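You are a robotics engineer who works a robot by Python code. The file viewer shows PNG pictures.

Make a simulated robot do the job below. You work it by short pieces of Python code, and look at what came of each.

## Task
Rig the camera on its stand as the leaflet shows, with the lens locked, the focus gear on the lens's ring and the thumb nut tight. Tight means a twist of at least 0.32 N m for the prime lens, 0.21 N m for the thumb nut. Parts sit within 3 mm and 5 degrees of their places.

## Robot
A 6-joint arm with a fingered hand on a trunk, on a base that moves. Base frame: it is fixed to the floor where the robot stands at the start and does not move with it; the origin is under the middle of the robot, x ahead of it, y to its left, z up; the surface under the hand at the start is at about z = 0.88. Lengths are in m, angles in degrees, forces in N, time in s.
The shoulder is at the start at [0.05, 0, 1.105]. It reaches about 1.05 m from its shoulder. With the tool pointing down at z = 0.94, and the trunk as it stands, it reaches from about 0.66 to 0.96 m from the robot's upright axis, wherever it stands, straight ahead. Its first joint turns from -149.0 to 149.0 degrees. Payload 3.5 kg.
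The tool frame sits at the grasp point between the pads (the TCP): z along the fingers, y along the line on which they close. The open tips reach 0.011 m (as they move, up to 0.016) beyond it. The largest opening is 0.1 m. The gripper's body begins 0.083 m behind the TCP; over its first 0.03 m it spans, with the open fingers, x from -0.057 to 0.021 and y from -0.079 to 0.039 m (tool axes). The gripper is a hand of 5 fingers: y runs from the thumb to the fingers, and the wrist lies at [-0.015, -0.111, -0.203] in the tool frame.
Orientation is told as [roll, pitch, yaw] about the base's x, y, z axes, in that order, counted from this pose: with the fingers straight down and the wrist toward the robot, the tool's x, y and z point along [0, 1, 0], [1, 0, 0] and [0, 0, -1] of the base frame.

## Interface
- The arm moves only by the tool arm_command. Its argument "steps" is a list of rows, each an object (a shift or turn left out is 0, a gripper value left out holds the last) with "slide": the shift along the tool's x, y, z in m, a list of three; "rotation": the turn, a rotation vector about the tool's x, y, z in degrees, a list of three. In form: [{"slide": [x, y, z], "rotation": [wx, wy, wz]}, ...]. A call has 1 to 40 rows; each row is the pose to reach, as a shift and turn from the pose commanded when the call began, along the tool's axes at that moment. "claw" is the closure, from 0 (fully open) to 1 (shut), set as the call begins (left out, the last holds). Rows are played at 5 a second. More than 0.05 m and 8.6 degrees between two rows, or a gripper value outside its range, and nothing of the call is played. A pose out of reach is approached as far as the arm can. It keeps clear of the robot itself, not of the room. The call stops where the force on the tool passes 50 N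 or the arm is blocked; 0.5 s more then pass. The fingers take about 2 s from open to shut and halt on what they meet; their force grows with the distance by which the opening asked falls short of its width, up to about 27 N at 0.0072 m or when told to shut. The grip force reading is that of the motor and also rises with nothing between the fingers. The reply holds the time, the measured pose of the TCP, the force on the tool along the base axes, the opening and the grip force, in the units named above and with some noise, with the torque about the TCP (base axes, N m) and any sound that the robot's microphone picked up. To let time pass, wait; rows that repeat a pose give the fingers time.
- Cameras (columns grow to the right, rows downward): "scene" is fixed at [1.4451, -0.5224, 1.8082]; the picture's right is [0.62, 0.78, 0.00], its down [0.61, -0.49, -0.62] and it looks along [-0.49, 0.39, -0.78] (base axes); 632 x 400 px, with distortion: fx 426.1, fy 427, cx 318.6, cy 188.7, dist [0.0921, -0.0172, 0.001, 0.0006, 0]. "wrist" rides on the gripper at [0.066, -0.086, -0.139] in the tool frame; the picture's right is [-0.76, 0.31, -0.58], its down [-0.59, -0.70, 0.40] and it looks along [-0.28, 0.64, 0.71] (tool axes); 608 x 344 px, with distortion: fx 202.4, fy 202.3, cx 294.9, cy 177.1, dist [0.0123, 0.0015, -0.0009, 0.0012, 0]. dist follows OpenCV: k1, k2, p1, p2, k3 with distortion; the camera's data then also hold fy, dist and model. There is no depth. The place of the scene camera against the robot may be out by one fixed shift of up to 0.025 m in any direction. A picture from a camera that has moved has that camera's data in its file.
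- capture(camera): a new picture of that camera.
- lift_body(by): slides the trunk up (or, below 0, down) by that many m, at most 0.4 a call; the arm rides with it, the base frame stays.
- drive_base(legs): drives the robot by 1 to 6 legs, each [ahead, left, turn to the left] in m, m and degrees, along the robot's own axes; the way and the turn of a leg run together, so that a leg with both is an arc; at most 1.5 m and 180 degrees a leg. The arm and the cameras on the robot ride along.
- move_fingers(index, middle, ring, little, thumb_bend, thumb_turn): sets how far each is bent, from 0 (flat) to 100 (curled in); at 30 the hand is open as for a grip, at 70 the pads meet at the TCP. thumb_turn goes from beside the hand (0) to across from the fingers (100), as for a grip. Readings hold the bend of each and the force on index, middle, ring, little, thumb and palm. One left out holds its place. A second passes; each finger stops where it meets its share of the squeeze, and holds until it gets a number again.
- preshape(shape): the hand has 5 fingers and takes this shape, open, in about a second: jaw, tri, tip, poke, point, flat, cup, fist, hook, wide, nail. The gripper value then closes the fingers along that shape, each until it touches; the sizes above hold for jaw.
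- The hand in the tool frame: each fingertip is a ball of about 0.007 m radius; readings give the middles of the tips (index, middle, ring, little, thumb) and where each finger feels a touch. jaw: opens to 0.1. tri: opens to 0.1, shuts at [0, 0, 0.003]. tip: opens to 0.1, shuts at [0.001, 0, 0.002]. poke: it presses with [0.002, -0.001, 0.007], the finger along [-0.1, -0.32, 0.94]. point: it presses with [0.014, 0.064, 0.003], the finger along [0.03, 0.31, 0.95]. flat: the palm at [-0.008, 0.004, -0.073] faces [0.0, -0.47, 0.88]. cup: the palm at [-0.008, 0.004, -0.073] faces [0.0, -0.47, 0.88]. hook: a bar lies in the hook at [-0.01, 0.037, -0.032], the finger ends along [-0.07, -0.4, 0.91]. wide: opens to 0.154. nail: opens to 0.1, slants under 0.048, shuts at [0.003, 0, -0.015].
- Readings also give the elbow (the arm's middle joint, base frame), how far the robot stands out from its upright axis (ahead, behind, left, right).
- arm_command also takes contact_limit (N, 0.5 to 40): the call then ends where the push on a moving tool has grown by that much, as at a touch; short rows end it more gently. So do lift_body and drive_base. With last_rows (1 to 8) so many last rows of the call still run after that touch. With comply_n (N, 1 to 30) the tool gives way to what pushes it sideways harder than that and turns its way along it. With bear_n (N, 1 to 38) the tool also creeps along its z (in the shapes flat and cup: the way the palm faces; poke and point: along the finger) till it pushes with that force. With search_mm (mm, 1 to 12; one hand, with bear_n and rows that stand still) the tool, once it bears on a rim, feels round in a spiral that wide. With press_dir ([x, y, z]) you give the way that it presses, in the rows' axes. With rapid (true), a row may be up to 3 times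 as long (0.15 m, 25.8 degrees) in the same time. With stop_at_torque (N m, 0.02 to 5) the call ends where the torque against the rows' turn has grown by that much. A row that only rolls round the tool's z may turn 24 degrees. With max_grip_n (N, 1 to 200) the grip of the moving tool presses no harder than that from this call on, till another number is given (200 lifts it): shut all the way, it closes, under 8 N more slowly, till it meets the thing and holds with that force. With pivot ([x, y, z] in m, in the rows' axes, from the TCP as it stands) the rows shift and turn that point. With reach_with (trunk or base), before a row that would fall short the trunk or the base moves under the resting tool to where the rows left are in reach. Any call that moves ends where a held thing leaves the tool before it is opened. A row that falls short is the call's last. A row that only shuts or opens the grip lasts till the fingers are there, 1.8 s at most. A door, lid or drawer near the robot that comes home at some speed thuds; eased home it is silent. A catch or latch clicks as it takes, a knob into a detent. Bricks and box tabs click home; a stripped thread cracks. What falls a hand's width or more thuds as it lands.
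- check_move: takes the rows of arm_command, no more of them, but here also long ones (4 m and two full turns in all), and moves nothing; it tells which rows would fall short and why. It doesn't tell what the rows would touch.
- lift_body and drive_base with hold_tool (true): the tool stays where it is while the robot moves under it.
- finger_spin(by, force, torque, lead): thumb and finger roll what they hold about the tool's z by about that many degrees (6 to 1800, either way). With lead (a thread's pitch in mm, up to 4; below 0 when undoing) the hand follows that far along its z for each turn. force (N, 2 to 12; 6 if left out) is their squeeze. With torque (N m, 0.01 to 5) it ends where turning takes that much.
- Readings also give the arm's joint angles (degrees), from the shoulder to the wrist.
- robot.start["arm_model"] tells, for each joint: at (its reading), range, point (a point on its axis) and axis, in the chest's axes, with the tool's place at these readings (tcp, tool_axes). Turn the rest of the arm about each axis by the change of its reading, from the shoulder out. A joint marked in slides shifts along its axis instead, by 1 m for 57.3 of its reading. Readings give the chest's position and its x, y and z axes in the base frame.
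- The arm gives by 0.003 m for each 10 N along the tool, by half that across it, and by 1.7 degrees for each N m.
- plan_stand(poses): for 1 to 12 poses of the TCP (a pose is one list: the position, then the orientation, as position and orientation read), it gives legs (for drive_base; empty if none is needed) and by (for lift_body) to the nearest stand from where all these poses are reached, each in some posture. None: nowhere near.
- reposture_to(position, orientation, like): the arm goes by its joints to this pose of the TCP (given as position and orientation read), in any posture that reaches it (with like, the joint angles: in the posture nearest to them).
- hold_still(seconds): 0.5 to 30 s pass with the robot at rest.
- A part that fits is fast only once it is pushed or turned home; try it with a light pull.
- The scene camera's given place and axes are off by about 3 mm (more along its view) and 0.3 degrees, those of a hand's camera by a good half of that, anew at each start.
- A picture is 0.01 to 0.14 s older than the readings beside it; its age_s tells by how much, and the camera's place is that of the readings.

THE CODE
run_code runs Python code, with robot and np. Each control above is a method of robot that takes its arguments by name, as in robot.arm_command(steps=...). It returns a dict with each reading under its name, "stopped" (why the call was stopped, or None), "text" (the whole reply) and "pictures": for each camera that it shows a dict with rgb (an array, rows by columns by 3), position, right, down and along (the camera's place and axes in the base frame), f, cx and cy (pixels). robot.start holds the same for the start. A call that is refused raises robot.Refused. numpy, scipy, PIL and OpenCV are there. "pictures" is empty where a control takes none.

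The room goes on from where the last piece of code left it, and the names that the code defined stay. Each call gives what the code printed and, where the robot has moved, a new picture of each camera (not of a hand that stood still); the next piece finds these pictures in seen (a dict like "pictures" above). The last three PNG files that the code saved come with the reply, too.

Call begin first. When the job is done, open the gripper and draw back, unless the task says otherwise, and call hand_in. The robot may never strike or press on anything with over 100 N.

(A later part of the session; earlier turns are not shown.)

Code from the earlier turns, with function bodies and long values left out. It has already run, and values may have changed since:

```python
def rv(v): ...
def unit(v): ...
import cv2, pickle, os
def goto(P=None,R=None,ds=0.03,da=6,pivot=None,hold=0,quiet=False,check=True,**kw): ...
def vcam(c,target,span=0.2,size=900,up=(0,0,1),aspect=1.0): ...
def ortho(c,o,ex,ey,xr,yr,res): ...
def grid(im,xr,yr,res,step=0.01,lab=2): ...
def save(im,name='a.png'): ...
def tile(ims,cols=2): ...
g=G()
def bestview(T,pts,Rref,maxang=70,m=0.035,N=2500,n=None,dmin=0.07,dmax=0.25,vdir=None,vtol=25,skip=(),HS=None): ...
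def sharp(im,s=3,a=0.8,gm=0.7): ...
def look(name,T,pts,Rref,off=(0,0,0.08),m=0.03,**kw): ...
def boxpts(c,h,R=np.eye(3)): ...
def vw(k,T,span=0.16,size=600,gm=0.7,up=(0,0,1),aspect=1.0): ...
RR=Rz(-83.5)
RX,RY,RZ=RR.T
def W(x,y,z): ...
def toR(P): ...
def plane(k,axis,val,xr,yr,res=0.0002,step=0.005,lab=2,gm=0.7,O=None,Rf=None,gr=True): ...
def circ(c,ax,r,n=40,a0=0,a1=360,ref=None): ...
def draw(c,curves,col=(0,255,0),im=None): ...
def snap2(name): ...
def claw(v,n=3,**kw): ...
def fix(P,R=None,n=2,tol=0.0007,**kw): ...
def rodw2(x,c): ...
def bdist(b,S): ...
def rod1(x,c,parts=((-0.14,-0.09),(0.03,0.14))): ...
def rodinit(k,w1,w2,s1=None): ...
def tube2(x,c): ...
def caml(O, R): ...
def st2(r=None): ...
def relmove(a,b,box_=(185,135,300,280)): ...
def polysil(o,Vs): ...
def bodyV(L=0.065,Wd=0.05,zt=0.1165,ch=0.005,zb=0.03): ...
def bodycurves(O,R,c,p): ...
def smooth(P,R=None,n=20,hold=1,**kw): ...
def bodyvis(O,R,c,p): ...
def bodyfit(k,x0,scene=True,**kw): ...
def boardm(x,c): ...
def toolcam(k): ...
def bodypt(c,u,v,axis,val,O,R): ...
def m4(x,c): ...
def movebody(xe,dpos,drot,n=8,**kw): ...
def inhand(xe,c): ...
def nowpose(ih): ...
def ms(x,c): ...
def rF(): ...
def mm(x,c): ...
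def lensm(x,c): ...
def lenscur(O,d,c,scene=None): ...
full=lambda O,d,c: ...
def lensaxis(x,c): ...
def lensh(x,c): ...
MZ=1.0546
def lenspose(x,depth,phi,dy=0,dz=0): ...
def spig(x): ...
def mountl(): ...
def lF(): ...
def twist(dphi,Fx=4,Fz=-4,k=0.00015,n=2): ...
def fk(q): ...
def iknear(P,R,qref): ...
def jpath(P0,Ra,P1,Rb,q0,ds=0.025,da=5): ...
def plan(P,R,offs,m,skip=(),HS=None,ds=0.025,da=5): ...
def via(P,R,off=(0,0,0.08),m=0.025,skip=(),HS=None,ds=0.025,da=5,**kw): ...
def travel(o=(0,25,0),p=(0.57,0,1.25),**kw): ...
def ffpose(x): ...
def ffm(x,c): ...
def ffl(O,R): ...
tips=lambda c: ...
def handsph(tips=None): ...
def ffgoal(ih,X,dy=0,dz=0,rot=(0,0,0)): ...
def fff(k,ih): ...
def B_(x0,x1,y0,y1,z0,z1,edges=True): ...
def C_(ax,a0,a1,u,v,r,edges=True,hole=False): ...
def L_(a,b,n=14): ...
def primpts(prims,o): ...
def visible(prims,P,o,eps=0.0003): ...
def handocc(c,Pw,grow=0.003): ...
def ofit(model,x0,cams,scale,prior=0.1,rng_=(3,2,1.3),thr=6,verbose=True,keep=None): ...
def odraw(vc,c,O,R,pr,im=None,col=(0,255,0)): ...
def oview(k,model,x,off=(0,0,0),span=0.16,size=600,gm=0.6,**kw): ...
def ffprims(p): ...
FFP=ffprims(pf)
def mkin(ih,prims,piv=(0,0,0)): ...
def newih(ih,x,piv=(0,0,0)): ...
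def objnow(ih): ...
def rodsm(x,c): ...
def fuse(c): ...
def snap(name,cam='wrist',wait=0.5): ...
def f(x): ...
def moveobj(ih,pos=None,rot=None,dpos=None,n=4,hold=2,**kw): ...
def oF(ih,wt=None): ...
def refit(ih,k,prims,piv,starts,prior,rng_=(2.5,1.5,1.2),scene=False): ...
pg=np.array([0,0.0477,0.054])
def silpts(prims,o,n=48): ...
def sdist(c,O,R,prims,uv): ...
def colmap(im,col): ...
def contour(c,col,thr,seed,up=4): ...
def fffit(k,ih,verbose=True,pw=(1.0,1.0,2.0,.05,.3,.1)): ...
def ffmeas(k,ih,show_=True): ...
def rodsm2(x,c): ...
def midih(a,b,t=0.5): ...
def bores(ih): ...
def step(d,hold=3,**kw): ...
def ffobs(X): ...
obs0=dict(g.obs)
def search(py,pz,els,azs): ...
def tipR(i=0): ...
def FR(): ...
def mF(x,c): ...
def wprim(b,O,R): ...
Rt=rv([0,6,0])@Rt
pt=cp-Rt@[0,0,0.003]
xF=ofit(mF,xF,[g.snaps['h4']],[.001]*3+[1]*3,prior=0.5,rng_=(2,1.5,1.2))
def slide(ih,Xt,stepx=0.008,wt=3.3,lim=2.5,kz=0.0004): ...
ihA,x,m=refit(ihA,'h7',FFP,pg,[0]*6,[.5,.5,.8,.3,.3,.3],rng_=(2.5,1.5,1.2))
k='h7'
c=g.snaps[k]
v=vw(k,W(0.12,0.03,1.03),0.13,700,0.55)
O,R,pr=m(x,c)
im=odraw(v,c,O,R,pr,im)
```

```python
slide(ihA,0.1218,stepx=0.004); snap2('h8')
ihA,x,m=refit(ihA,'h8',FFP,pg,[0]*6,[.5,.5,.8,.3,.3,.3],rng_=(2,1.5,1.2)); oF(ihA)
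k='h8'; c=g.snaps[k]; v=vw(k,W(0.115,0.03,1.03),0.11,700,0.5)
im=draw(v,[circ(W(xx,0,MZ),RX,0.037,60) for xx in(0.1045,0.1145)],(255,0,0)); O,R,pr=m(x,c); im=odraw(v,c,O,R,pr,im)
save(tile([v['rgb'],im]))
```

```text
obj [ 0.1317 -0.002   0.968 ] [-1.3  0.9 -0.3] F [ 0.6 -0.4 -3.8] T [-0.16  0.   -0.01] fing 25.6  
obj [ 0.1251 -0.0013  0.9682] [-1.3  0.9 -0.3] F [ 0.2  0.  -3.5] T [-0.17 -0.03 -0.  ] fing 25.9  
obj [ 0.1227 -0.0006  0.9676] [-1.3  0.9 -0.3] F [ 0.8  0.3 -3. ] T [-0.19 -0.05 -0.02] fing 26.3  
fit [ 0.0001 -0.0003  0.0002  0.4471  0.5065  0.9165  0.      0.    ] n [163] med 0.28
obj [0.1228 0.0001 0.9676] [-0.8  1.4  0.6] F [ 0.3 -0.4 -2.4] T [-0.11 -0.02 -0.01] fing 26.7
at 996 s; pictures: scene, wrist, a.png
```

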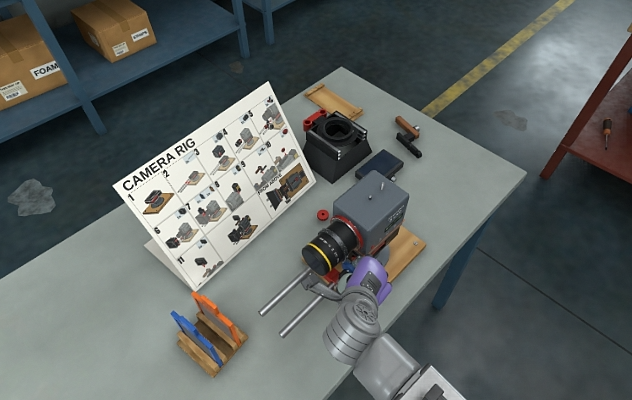

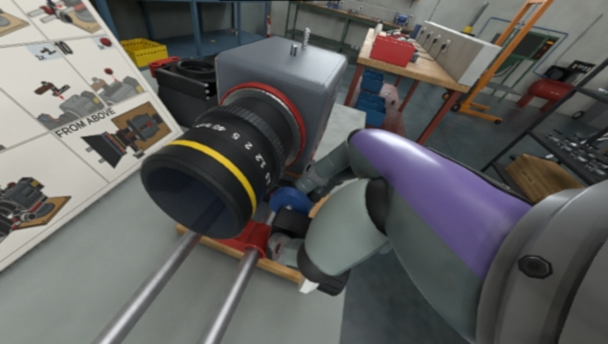

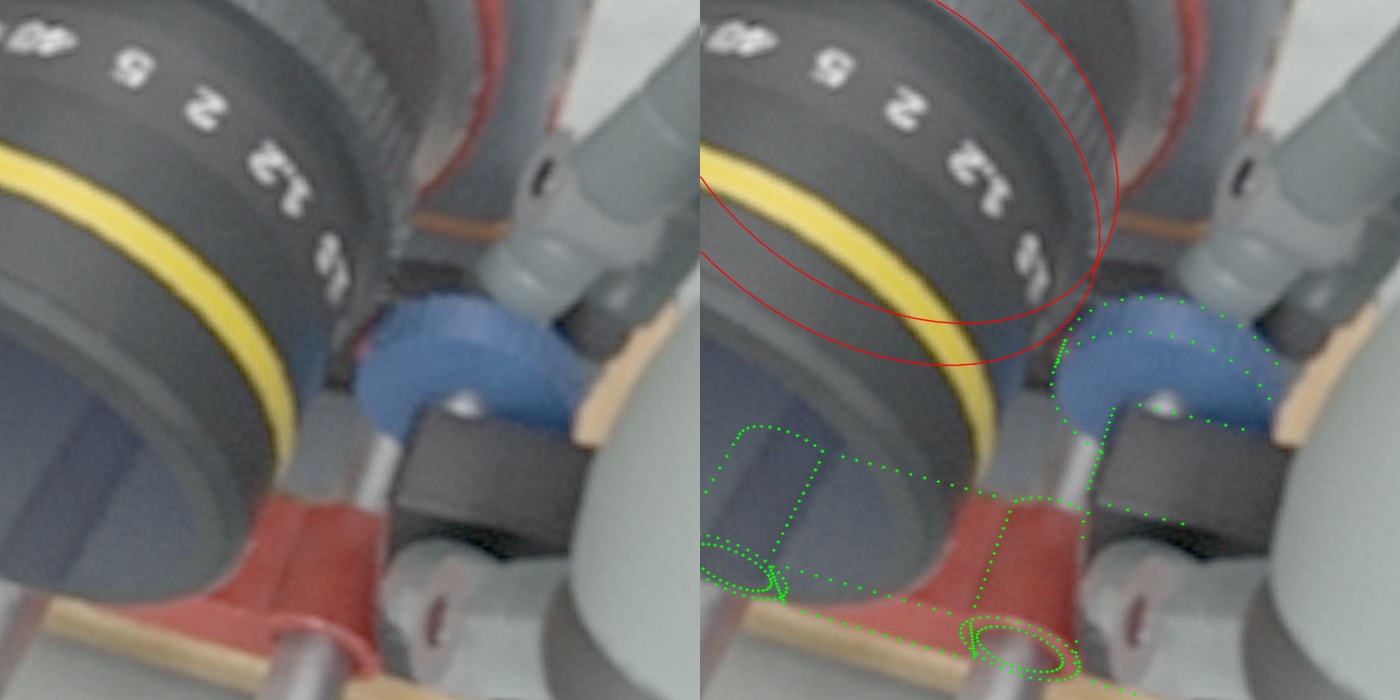

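```python
step([-0.001,0,0]); oF(ihA); step([0,0,-0.0007]); oF(ihA)
claw(0.68,4); st2(); print(g.r['gripper_width'])
claw(0.62,3); st2(); print(g.r['gripper_width'],g.r['fingertips'])
r=goto(g.cP-g.cR[:,2]*0.03,ds=0.005,contact_limit=2,hold=0); 
r=goto(g.cP-g.cR[:,2]*0.05+RY*0.02,ds=0.02)
g.obs={**obs0,**ffobs(0.122)}; obs0=dict(g.obs)
import inspect; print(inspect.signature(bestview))
snap2('h9')
```

```text
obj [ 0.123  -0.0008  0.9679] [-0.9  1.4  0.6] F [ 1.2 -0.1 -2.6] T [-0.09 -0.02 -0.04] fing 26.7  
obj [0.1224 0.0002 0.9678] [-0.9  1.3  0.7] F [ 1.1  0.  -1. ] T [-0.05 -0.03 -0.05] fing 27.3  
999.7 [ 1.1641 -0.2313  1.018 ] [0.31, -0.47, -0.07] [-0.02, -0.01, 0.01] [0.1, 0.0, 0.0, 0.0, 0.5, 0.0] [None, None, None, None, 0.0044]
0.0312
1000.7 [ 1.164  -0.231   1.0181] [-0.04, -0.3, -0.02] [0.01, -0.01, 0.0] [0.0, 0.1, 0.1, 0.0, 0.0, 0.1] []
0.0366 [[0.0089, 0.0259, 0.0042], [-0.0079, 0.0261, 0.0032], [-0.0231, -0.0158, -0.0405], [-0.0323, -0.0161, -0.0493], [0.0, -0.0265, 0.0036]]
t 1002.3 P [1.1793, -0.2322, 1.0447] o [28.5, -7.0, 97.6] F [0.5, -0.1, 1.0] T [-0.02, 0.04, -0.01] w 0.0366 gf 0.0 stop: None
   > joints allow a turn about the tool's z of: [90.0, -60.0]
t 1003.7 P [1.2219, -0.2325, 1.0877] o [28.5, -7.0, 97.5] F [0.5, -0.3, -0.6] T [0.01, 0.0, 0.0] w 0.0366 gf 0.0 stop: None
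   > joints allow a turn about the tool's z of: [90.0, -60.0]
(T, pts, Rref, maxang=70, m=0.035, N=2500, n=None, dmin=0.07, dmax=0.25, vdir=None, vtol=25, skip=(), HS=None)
at 1004 s; pictures: scene, wrist
```

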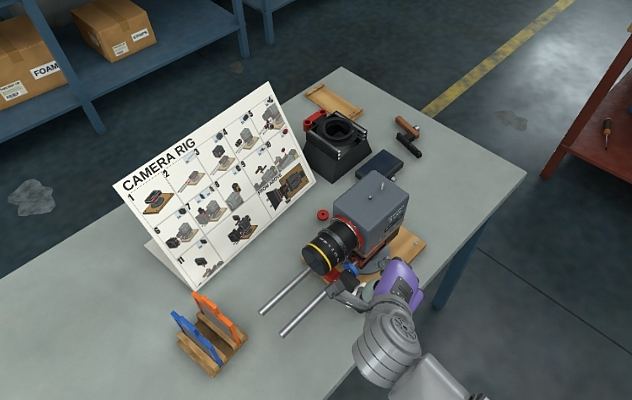

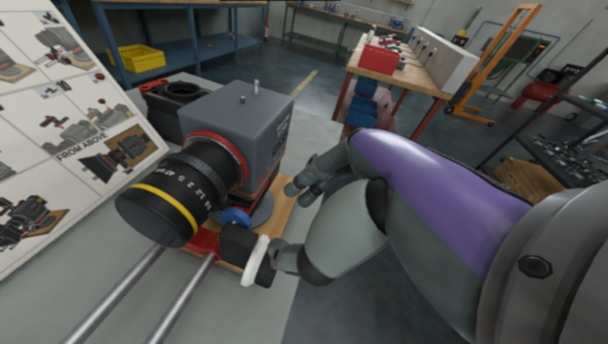

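```python
T=W(0.11,0.035,1.035); pts=boxpts(T,[0.03,0.025,0.025],RR)
c=look('h10',T,pts,g.cR,vdir=RR@unit([0,-0.65,-0.75]),vtol=5,maxang=90,m=0.025,dmax=0.16)
print(toR(c['position']))
v=vw('h10',T,0.10,700,0.55,up=RR@unit([0,-0.75,0.65]))
im=draw(v,[circ(W(xx,0,MZ),RX,0.037,60) for xx in(0.1045,0.1145)],(255,0,0))
xF=ofit(mF,[0.122,0,0.969,-2.5,0,0],[c],[.001]*3+[1]*3,prior=0.5,rng_=(2.5,1.5,1.2)); O,R,pr=mF(xF,c); im=odraw(v,c,O,R,pr,im)
save(tile([v['rgb'],im]))
```

```text
h10 2.04 [ 1.2263 -0.147   0.9771] [11.8, 16.0, 133.8] [19.0, 89.8, 0.0, 9.9, -3.0, -66.4, 37.1]
[0.0977 0.1201 1.1404]
fit [ 0.1237 -0.      0.9704 -2.9281 -1.0609  0.6339] n [131] med 0.21
at 1009 s; pictures: scene, wrist, a.png
```

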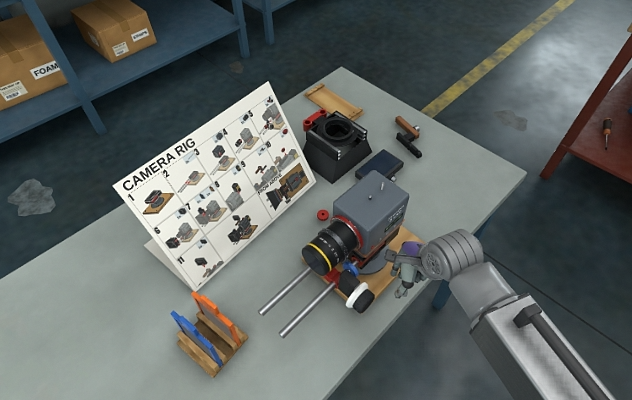

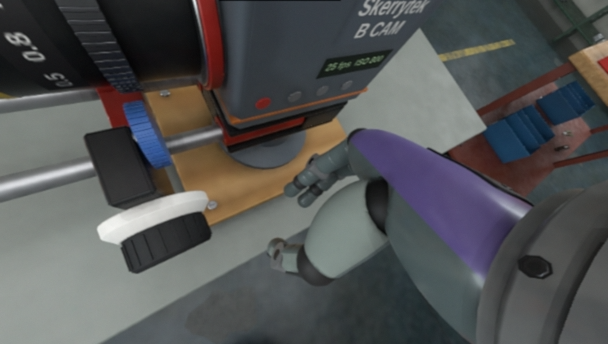

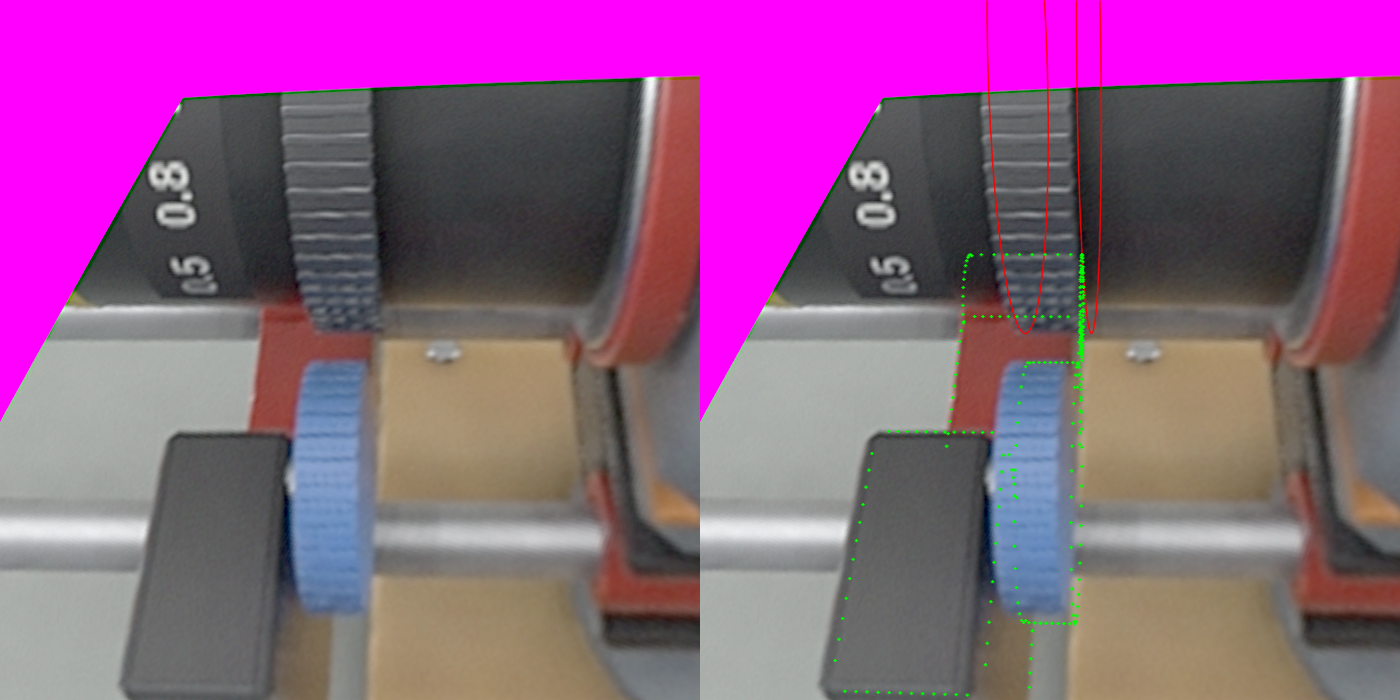

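```python
xF=np.array([0.1232,0,0.9693,-2.9,0,0.5]); OF,RF,_=mF(xF,None); Rg=RF@Rt; Pg=OF+RF@pt
Pa=Pg-Rg[:,2]*0.05
via(Pa,Rg,off=RY*0.03+RZ*0.04,m=0.015); fix(Pa,Rg); print(g.r['fingertips'])
r=goto(g.cP+Rg[:,2]*0.05,ds=0.005,contact_limit=2,hold=1); fix(Pg-RZ*0.001,Rg); snap('h11')
print([ (RF.T@(g.P+g.R@np.array(t)-OF)).round(4) for t in g.r['fingertips']])
claw(1.0,7,max_grip_n=14); st2(); snap('h12'); print([None if t is None else (RF.T@(g.P+g.R@np.array(t)-OF)).round(4) for t in g.r['touch']])
ihB=(g.R.T@(OF-g.P),g.R.T@RF); oF(ihB)
def cmpv(ks,T,span=0.09,gm=0.5): 
    return tile([vw(k,T,span,700,gm)['rgb'] for k in ks])
save(cmpv(['h11','h12'],W(0.115,0.035,1.025)))
```

```text
[[0.0089, 0.0259, 0.0042], [-0.0079, 0.0261, 0.0032], [-0.0231, -0.0158, -0.0405], [-0.0323, -0.0161, -0.0493], [0.0, -0.0265, 0.0036]]
t 1016.8 P [1.1687, -0.2321, 1.0231] o [29.8, -6.0, 96.7] F [0.6, -0.6, -0.3] T [-0.02, -0.02, -0.01] w 0.0366 gf 0.0 stop: None
   > joints allow a turn about the tool's z of: [90.0, -60.0]
[array([-0.0275,  0.043 ,  0.0558]), array([-0.0284,  0.0584,  0.0491]), array([0.0165, 0.0919, 0.0766]), array([0.0171, 0.1041, 0.0802]), array([0.0243, 0.0511, 0.0471])]
1020.5 [ 1.1655 -0.2326  1.0193] [-0.22, 0.62, 0.5] [-0.12, -0.01, -0.01] [9.0, 5.8, 0.0, 0.0, 14.1, 0.0] [0.0031, 0.0025, None, None, 0.0031]
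[array([-0.0145,  0.0429,  0.0559]), array([-0.0155,  0.0583,  0.0484]), None, None, array([0.0142, 0.0518, 0.0482])]
obj [0.1232 0.     0.9693] [-2.9  0.   0.5] F [-0.4 -0.3  0.8] T [ 0.1  -0.08 -0.02] fing 29.2
at 1021 s; pictures: scene, wrist, a.png
```

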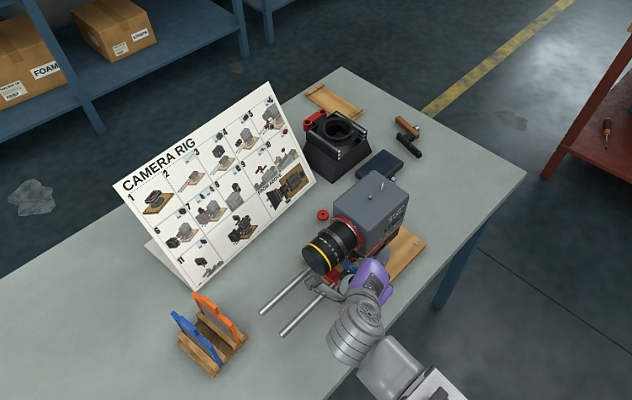

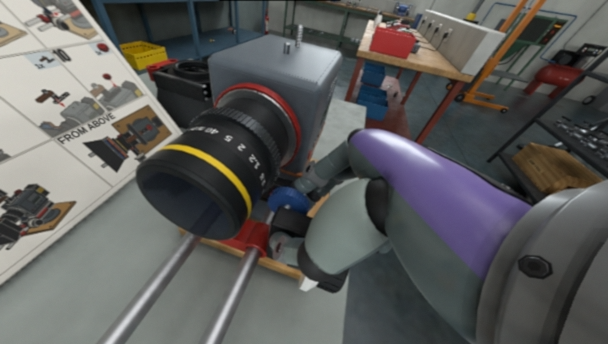

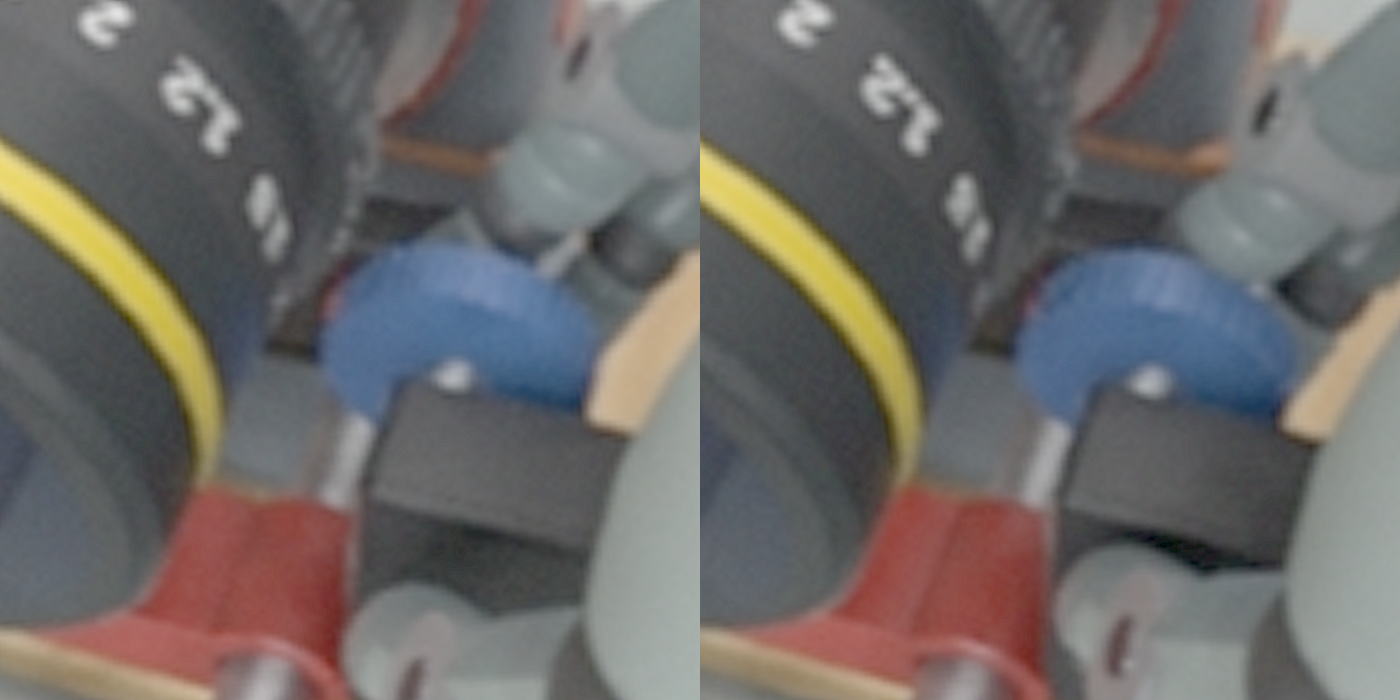

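```python
moveobj(ihB,rot=(-1.3,0,0.3),dpos=(0,0,0.0004),n=4); oF(ihB)
for i in range(3): step([-0.001,0,0],hold=2); oF(ihB)
snap('h13')
def mF2(x,c): return W(*x[:3]),RR@rv(x[3:6]),FFP[:2]+[FFP[4]]+FFP[2:4]+[dict(FFP[5],edges=True),dict(FFP[6],c=FFP[6]['c']+[0.001,0,0])]
for k,x0 in(('h11',[0.1232,0,0.9693,-2.9,0,0.5]),('h13',np.r_[objnow(ihB)])):
    xx=ofit(mF2,x0,[g.snaps[k]],[.001]*3+[1]*3,prior=np.array([.3,.5,1.5,.5,.5,.5]),rng_=(2,1.5,1.2))
save(cmpv(['h11','h13'],W(0.115,0.035,1.025)))
```

```text
obj [ 0.1242 -0.0005  0.9686] [-1.2  0.4  0.4] F [-0.1  0.8 -0.9] T [-0.13 -0.1  -0.04] fing 29.1  
obj [ 0.1238 -0.0003  0.9684] [-1.2  0.4  0.5] F [ 0.4  0.3 -0.6] T [-0.05 -0.05 -0.  ] fing 29.1  
obj [0.123  0.001  0.9683] [-1.2  0.3  0.5] F [1.3 0.1 0.1] T [ 0.01 -0.07 -0.02] fing 29.1  
obj [0.1213 0.001  0.9688] [-1.2  0.3  0.5] F [ 1.3  0.3 -0.2] T [-0.06 -0.05 -0.02] fing 29.0  
fit [ 0.1229  0.0008  0.9693 -0.5267  0.9741  0.3427] n [111] med 0.29
fit [ 0.1216 -0.0002  0.9675 -0.6755 -0.2124  0.8495] n [118] med 0.22
at 1026 s; pictures: scene, wrist, a.png
```

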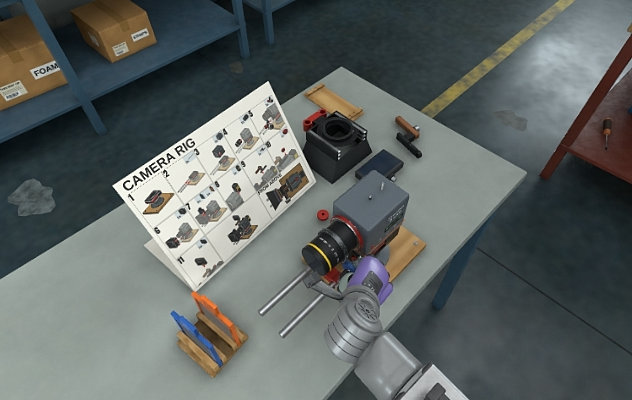

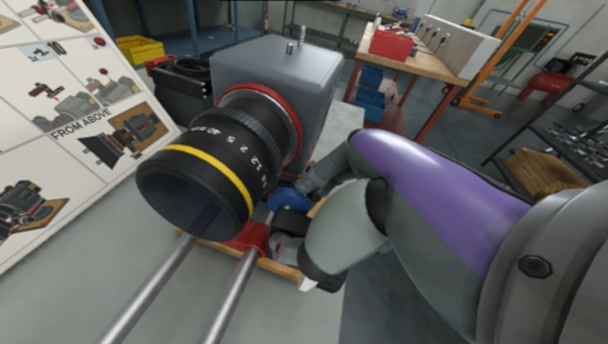

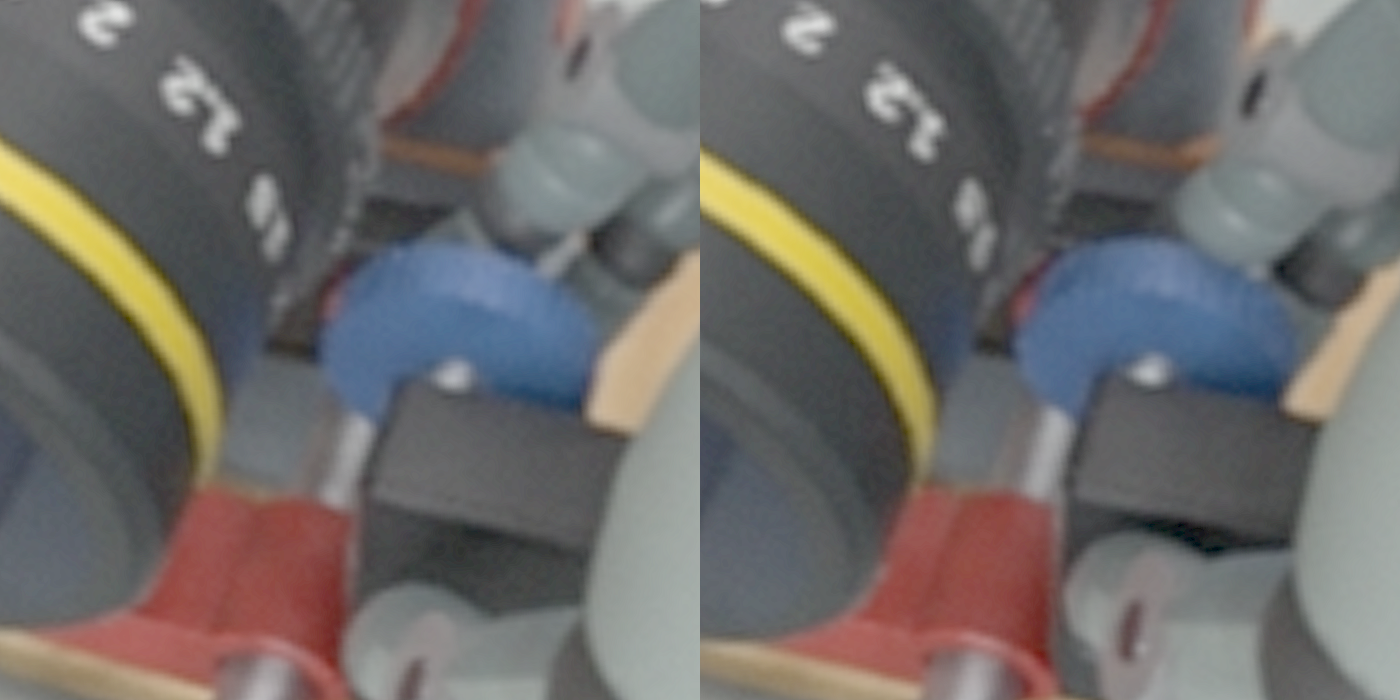

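```python
for i in range(4):
    F=step([0,0,0.0006],hold=2); oF(ihB)
    if F[2]<-2.3: break
step([-0.001,0,0],hold=3); oF(ihB)
snap('h14')
xx=ofit(mF2,np.r_[objnow(ihB)],[g.snaps['h14']],[.001]*3+[1]*3,prior=np.array([.3,.5,1.5,.5,.5,.5]),rng_=(2,1.5,1.2))
save(cmpv(['h11','h14'],W(0.115,0.035,1.025)))
```

```text
obj [0.121  0.0004 0.9705] [-1.1  0.4  0.5] F [ 0.9  1.  -0.7] T [-0.08  0.02 -0.06] fing 28.2  
obj [0.1204 0.0005 0.9707] [-1.1  0.5  0.5] F [ 0.2  0.6 -2.3] T [-0.14 -0.01  0.03] fing 27.9  
obj [0.1205 0.0005 0.9707] [-1.1  0.5  0.5] F [ 0.2  0.2 -1.6] T [-0.09 -0.03 -0.01] fing 27.8  
obj [ 0.1202 -0.0001  0.971 ] [-1.1  0.5  0.5] F [-0.   0.7 -4.2] T [-0.25 -0.01  0.01] fing 27.8  
obj [ 0.1186 -0.0001  0.9705] [-1.1  0.5  0.5] F [ 0.6  0.4 -4.5] T [-0.23  0.02 -0.01] fing 27.7  
fit [ 0.1193 -0.0006  0.9707 -1.0055  0.8746  1.1862] n [94] med 0.2
at 1030 s; pictures: scene, wrist, a.png
```

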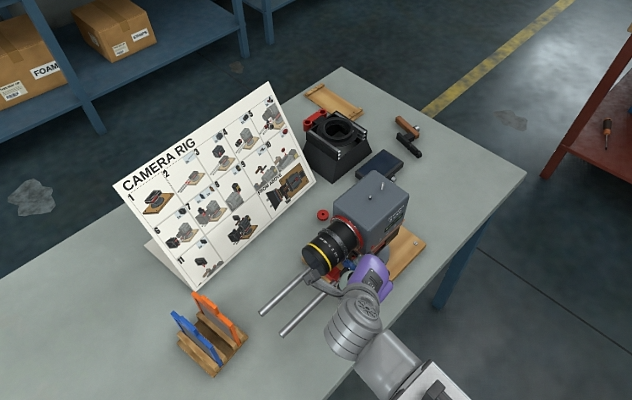

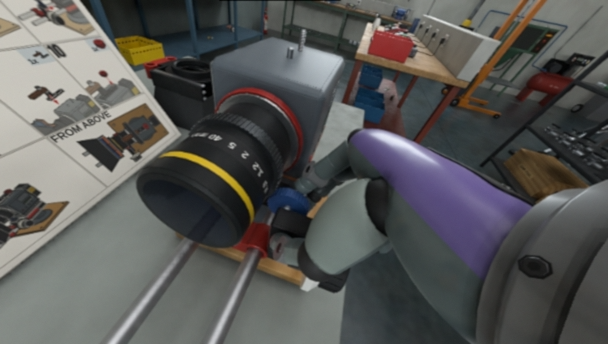

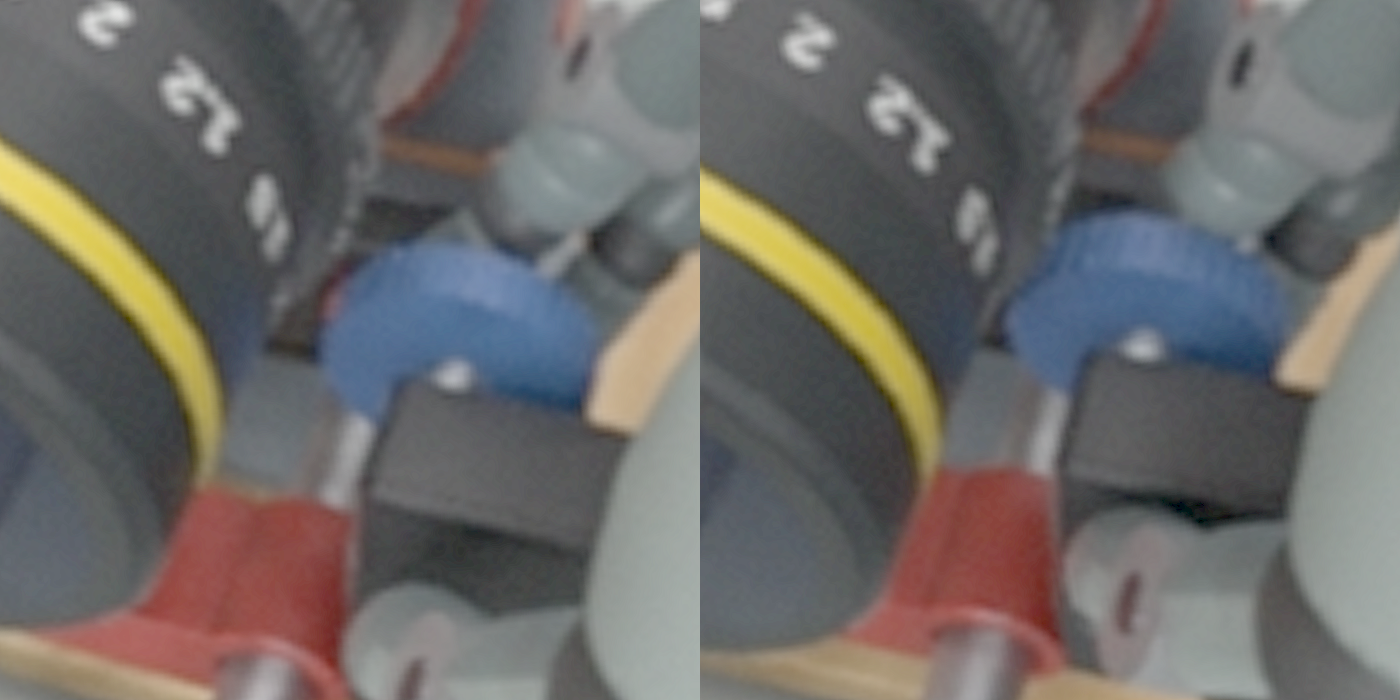

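```python
step([0.001,0,0],hold=3); oF(ihB); step([0,0,-0.001],hold=2); oF(ihB)
def ffrelease():
    claw(0.68,4); st2(); claw(0.62,3)
    goto(g.cP-g.cR[:,2]*0.03,ds=0.005,contact_limit=2,quiet=True); goto(g.cP-g.cR[:,2]*0.05+RY*0.02,ds=0.02,quiet=True)
ffrelease()
c0=g.snaps['h10']; Pv=c0['tP']+RX*0.012+RZ*0.008; Rv=c0['tR']
via(Pv,Rv,m=0.02); c=snap('h15'); print(toR(c['position']))
T=W(0.11,0.035,1.035)
def gearview(k):
    c=g.snaps[k]; d=unit([0,0.0477,0.054-0.0853]); q=np.array([0,0,MZ])+d*0.039
    vdir=unit(toR(c['position'])-q-[toR(c['position'])[0],0,0]); ey=np.array([0,-vdir[2],vdir[1]])
    im=sharp(ortho(c,W(*q),RX,RR@ey,(0.08,0.145),(-0.03,0.03),0.0001),3,0.8,0.55); return grid(im,(0.08,0.145),(-0.03,0.03),0.0001,0.0025,2)
save(tile([gearview('h10'),gearview('h15')]))
```

```text
obj [0.119  0.0001 0.97  ] [-1.1  0.5  0.4] F [-0.7  0.4 -4.8] T [-0.26 -0.05  0.05] fing 28.0  
obj [ 0.1201 -0.0008  0.9703] [-1.1  0.5  0.4] F [-0.6  0.1 -2.6] T [-0.13 -0.08  0.03] fing 28.2  
1033.7 [ 1.1651 -0.23    1.0232] [0.18, 0.09, -0.74] [0.03, 0.0, -0.01] [0.0, 0.1, 0.0, 0.0, 0.1, 0.1] []
[0.1056 0.1189 1.1456]
at 1042 s; pictures: scene, wrist, a.png
```

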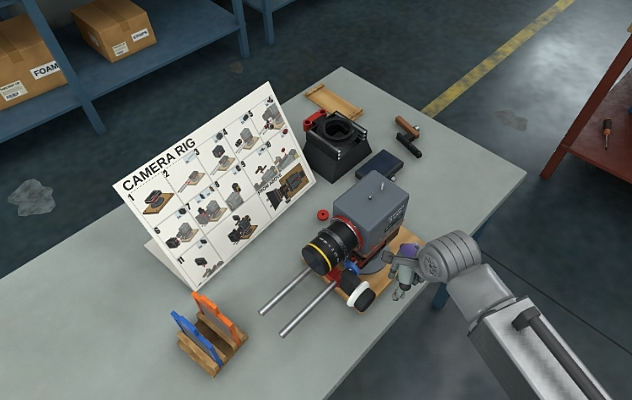

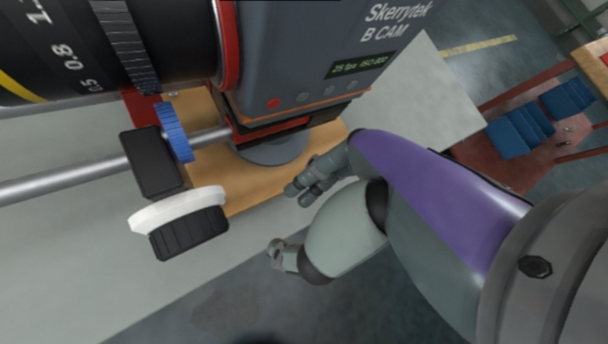

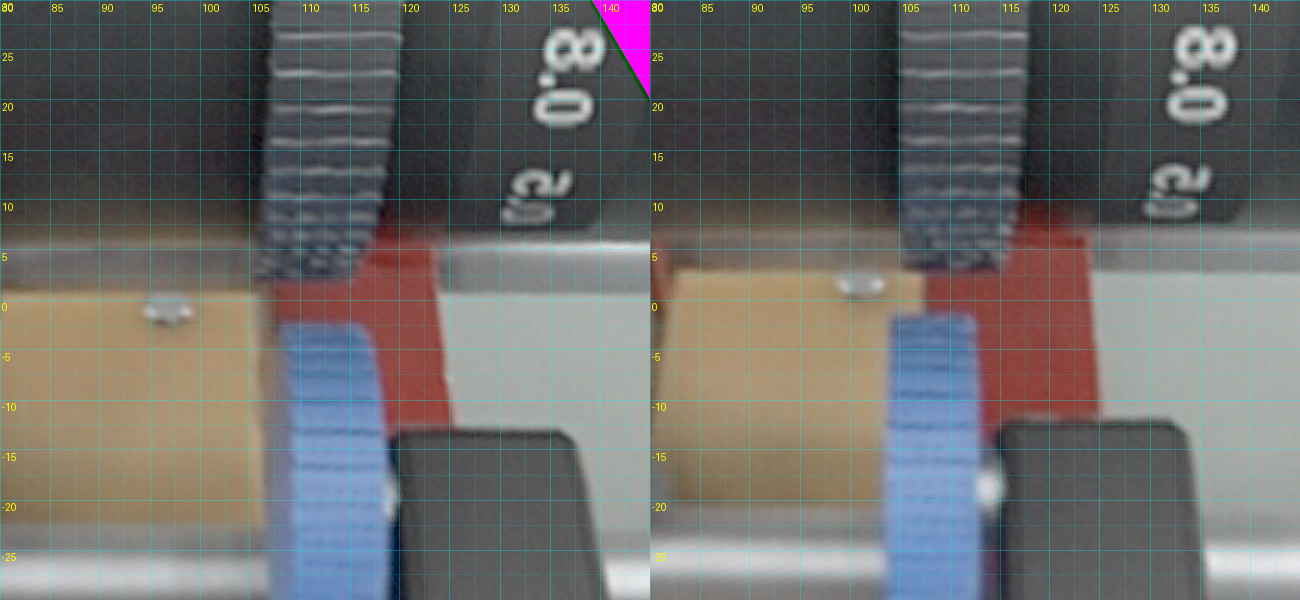

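```python
def pshift(kA,kB,T,span=0.03,size=150):
    """3D shift (across the line of sight) of the patch at T from A to B"""
    a=vcam(g.snaps[kA],T,span,size); cB=g.snaps[kB]
    # render B on the same plane
    o=T; ex,ey=a['right'],-a['down']; res=span/size
    A=ortho(g.snaps[kA],o,ex,ey,(-span/2,span/2),(-span/2,span/2),res).astype(np.float32); B=ortho(cB,o,ex,ey,(-span,span),(-span,span),res).astype(np.float32)
    M=cv2.matchTemplate(B,A,cv2.TM_CCOEFF_NORMED); _,s,_,(u,v)=cv2.minMaxLoc(M); h=(B.shape[0]-A.shape[0])/2
    return ex*(u-h)*res-ey*(v-h)*res,a['along'],s
def ffdx(kA,kB):
    l=pshift(kA,kB,W(0.132,0.030,MZ+0.015),0.024); out=[]
    for T in (W(0.113,0.047,1.028),W(0.125,0.033,0.979)):
        f_=pshift(kA,kB,T,0.026); al=f_[1]; d=f_[0]-(l[0]-al*(l[0]@al)); B=np.array([RX-al*(RX@al),RY-al*(RY@al)]).T
        out.append((np.linalg.lstsq(B,d,rcond=None)[0]*1e3).round(1).tolist()+[round(f_[2],2)])
    return out,(RR.T@l[0]*1e3).round(1),round(l[2],2)
xF=np.array([0.1200,0,0.9693,-2.9,0,0.5]); OF,RF,_=mF(xF,None); Rg=RF@Rt; Pg=OF+RF@pt
def ffgo():
    Pa=Pg-Rg[:,2]*0.05
    via(Pa,Rg,off=RY*0.03+RZ*0.04,m=0.015); fix(Pa,Rg)
    r=goto(g.cP+Rg[:,2]*0.05,ds=0.005,contact_limit=2,hold=1,quiet=True); fix(Pg,Rg)
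ffgo(); snap('h16'); print(ffdx('h11','h16'))
claw(1.0,7,max_grip_n=14); st2(); snap('h17'); print(ffdx('h16','h17'))
ihB=(g.R.T@(OF-g.P),g.R.T@RF); oF(ihB)
moveobj(ihB,rot=(-1.5,0,0.3),dpos=(0,0,0.0006),n=4); oF(ihB)
for i in range(5):
    if FR()[2]<-2.3: break
    F=step([0,0,0.0006],hold=2); oF(ihB)
snap('h18'); print(ffdx('h16','h18'))
```

```text
([[-3.6, 0.2, 0.98], [-3.4, 0.5, 0.99]], array([-0.6,  0.6,  0.3]), 0.98)
1053.5 [ 1.1661 -0.228   1.0204] [-0.63, 0.74, 0.54] [-0.04, -0.01, -0.02] [11.2, 5.3, 0.0, 0.0, 15.1, 0.1] [0.0026, 0.0034, None, None, 0.0041]
([[1.4, -0.1, 0.97], [-0.4, 0.0, 0.84]], array([ 0. ,  0.2, -0.1]), 0.99)
obj [0.12   0.     0.9693] [-2.9 -0.   0.5] F [-1.5 -2.1  1.4] T [ 0.16 -0.2   0.1 ] fing 31.5  
obj [0.1213 0.0003 0.9693] [-1.9  0.  -0. ] F [-1.3 -1.  -1. ] T [-0.02 -0.13  0.08] fing 31.4  
obj [0.1215 0.0002 0.9693] [-1.9  0.   0.2] F [-1.  -1.  -1.7] T [-0.09 -0.15  0.04] fing 31.4  
obj [0.1214 0.0004 0.9697] [-1.9 -0.2  0.1] F [-0.5 -1.7 -4.3] T [-0.16 -0.14  0.07] fing 30.7  
([[2.0, -1.0, 0.96], [0.5, 0.4, 0.82]], array([ 0.5,  0.8, -0.8]), 0.97)
at 1057 s; pictures: scene, wrist
```

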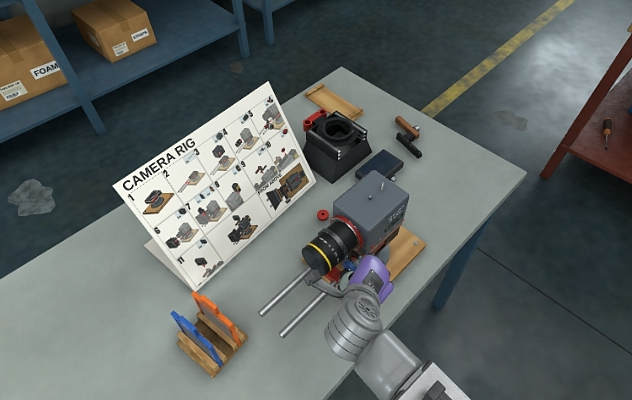

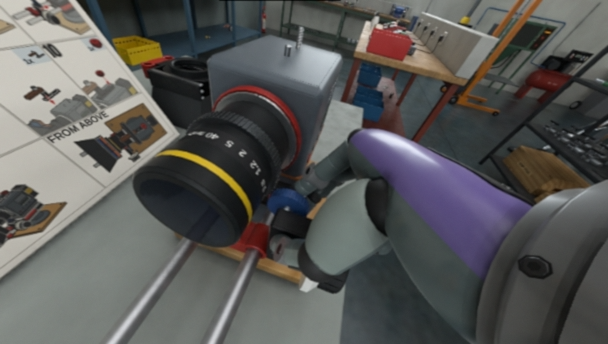

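```python
step([0,0,-0.001],hold=2); oF(ihB)
claw(0.68,4); claw(0.62,3); st2(); snap('h19'); print(ffdx('h16','h19'),ffdx('h11','h19'))
```

```text
obj [0.1215 0.0003 0.9696] [-1.9 -0.2  0.1] F [-1.1 -1.7 -3.7] T [-0.1  -0.16  0.07] fing 31.1  
1065.6 [ 1.1651 -0.2302  1.0222] [-0.07, 0.01, 0.01] [-0.01, -0.02, 0.0] [0.1, 0.0, 0.1, 0.0, 0.0, 0.0] []
([[0.7, -0.4, 0.97], [0.5, -0.1, 0.97]], array([ 0.7, -0.4, -0.5]), 0.97) ([[-3.0, -0.4, 0.94], [-2.9, 0.1, 0.96]], array([ 0.1,  0.2, -0.2]), 0.97)
at 1066 s; pictures: scene, wrist
```

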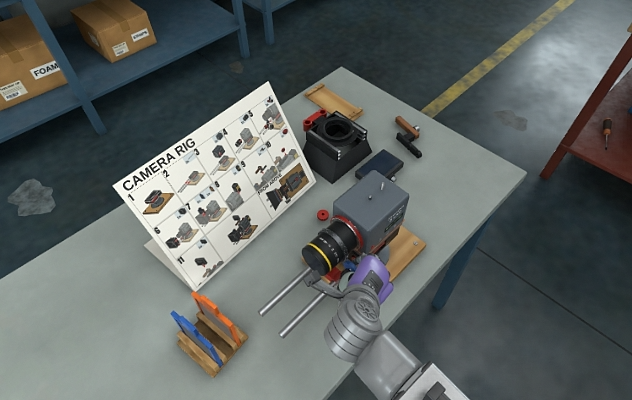

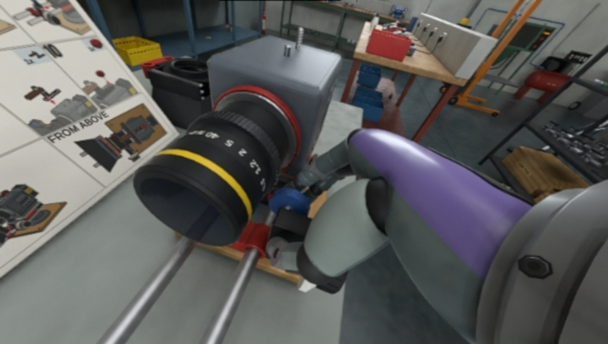

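```python
xF=np.array([0.1206,0,0.9693,-2.9,0,0.5]); OF,RF,_=mF(xF,None)
claw(1.0,7,max_grip_n=13); snap('h20'); ihB=(g.R.T@(OF-g.P),g.R.T@RF); oF(ihB)
moveobj(ihB,rot=(-2.2,-1.5,0.5),dpos=(0,0,0.0006),n=4); F,T=oF(ihB)
for i in range(5):
    if FR()[2]<-2.3: break
    F=step([0,0,0.0006],hold=2); oF(ihB)
snap('h21'); print(ffdx('h19','h21'))
for i in range(2):
    step([0.001,0,0],hold=2); oF(ihB); snap('h22'); print(ffdx('h21','h22'))
```

```text
obj [0.1206 0.     0.9693] [-2.9  0.   0.5] F [-1.2 -1.3 -0.2] T [ 0.01 -0.11  0.06] fing 26.4  
obj [ 0.1198 -0.0003  0.969 ] [-2.3 -1.3  0.5] F [ 0.6 -0.7 -1.3] T [-0.02 -0.   -0.01] fing 26.2  
obj [ 0.1207 -0.0017  0.9699] [-2.4 -1.3  0.5] F [ 0.1 -1.7 -3.1] T [-0.1  -0.   -0.02] fing 26.1  
([[-0.8, -0.8, 0.97], [-1.8, 0.3, 0.82]], array([ 0.1, -0.1,  0. ]), 0.96)
obj [ 0.1209 -0.002   0.9703] [-2.4 -1.3  0.5] F [-0.1 -2.  -4.4] T [-0.19 -0.05 -0.03] fing 25.8  
([[0.2, -0.1, 0.98], [0.2, -0.1, 0.98]], array([0., 0., 0.]), 0.99)
obj [ 0.1216 -0.0012  0.9713] [-2.4 -1.3  0.5] F [-0.8 -2.7 -4.6] T [-0.07 -0.06  0.03] fing 25.2  
([[1.3, 0.1, 0.98], [1.1, -0.0, 0.99]], array([-0.4, -0.7,  0.5]), 0.99)
at 1075 s; pictures: scene, wrist
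```

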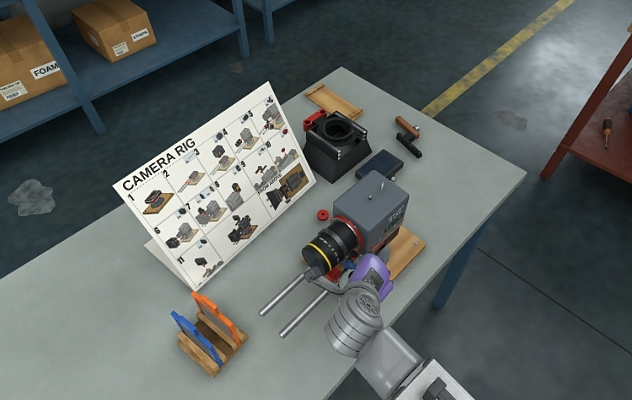

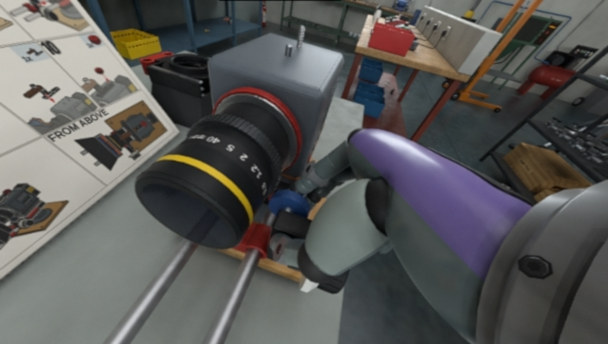

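```python
step([0.0005,-0.0005,-0.0008],hold=2); oF(ihB); snap('h22'); print(ffdx('h21','h22'))
claw(0.68,4); claw(0.62,3); st2(); snap('h23'); print(ffdx('h16','h23'),ffdx('h11','h23'))
```

```text
obj [ 0.122  -0.0014  0.9709] [-2.4 -1.3  0.5] F [-0.5 -1.  -3.6] T [-0.14 -0.02  0.05] fing 25.3  
([[2.0, -0.0, 0.98], [1.6, -0.3, 0.98]], array([-0.4, -0.7,  0.5]), 0.98)
1079.3 [ 1.1647 -0.2294  1.0237] [-0.07, -0.18, -0.05] [-0.02, 0.0, -0.05] [0.1, 0.0, 0.1, 0.0, 0.0, 0.1] []
([[1.6, -0.8, 0.89], [1.5, -0.3, 0.96]], array([ 0.3, -0.7,  0. ]), 0.96) ([[-1.8, -0.1, 0.85], [-2.0, 0.0, 0.95]], array([-0.2, -0.1,  0.2]), 0.94)
at 1080 s; pictures: scene, wrist
```

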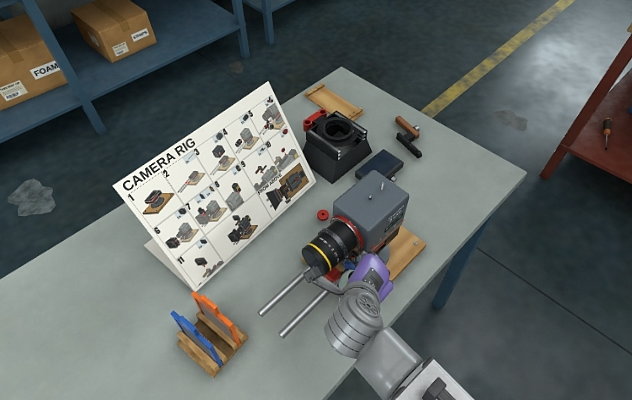

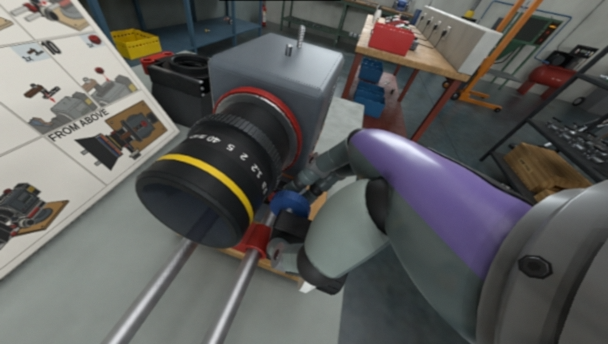

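```python
goto(g.cP-g.cR[:,2]*0.03,ds=0.005,contact_limit=2,quiet=True); goto(g.cP-g.cR[:,2]*0.05+RY*0.02,ds=0.02,quiet=True)
via(Pv+RX*0.004,Rv,m=0.02); c=snap('h24'); print(toR(c['position']))
A=gearview('h24')
T=W(0.285,0,0.969); pts=boxpts(T,[0.02,0.045,0.012],RR)
c=look('h25',T,pts,g.cR,vdir=RR@unit([0,-0.1,-1]),vtol=5,maxang=120,m=0.03,dmax=0.2); snap('h25s','scene',0); print(toR(c['position']))
B=plane('h25','z',0.969,(0.255,0.32),(-0.045,0.045),0.00013)
save(tile([A,B]))
```

```text
[0.1109 0.1212 1.1452]
h25 2.21 [ 1.213  -0.459   0.9399] [-15.6, 39.8, 54.7] [-2.7, 87.4, 0.0, 14.7, 9.7, -95.4, 122.3]
[0.2796 0.0065 1.0802]
at 1095 s; pictures: scene, wrist, a.png
```

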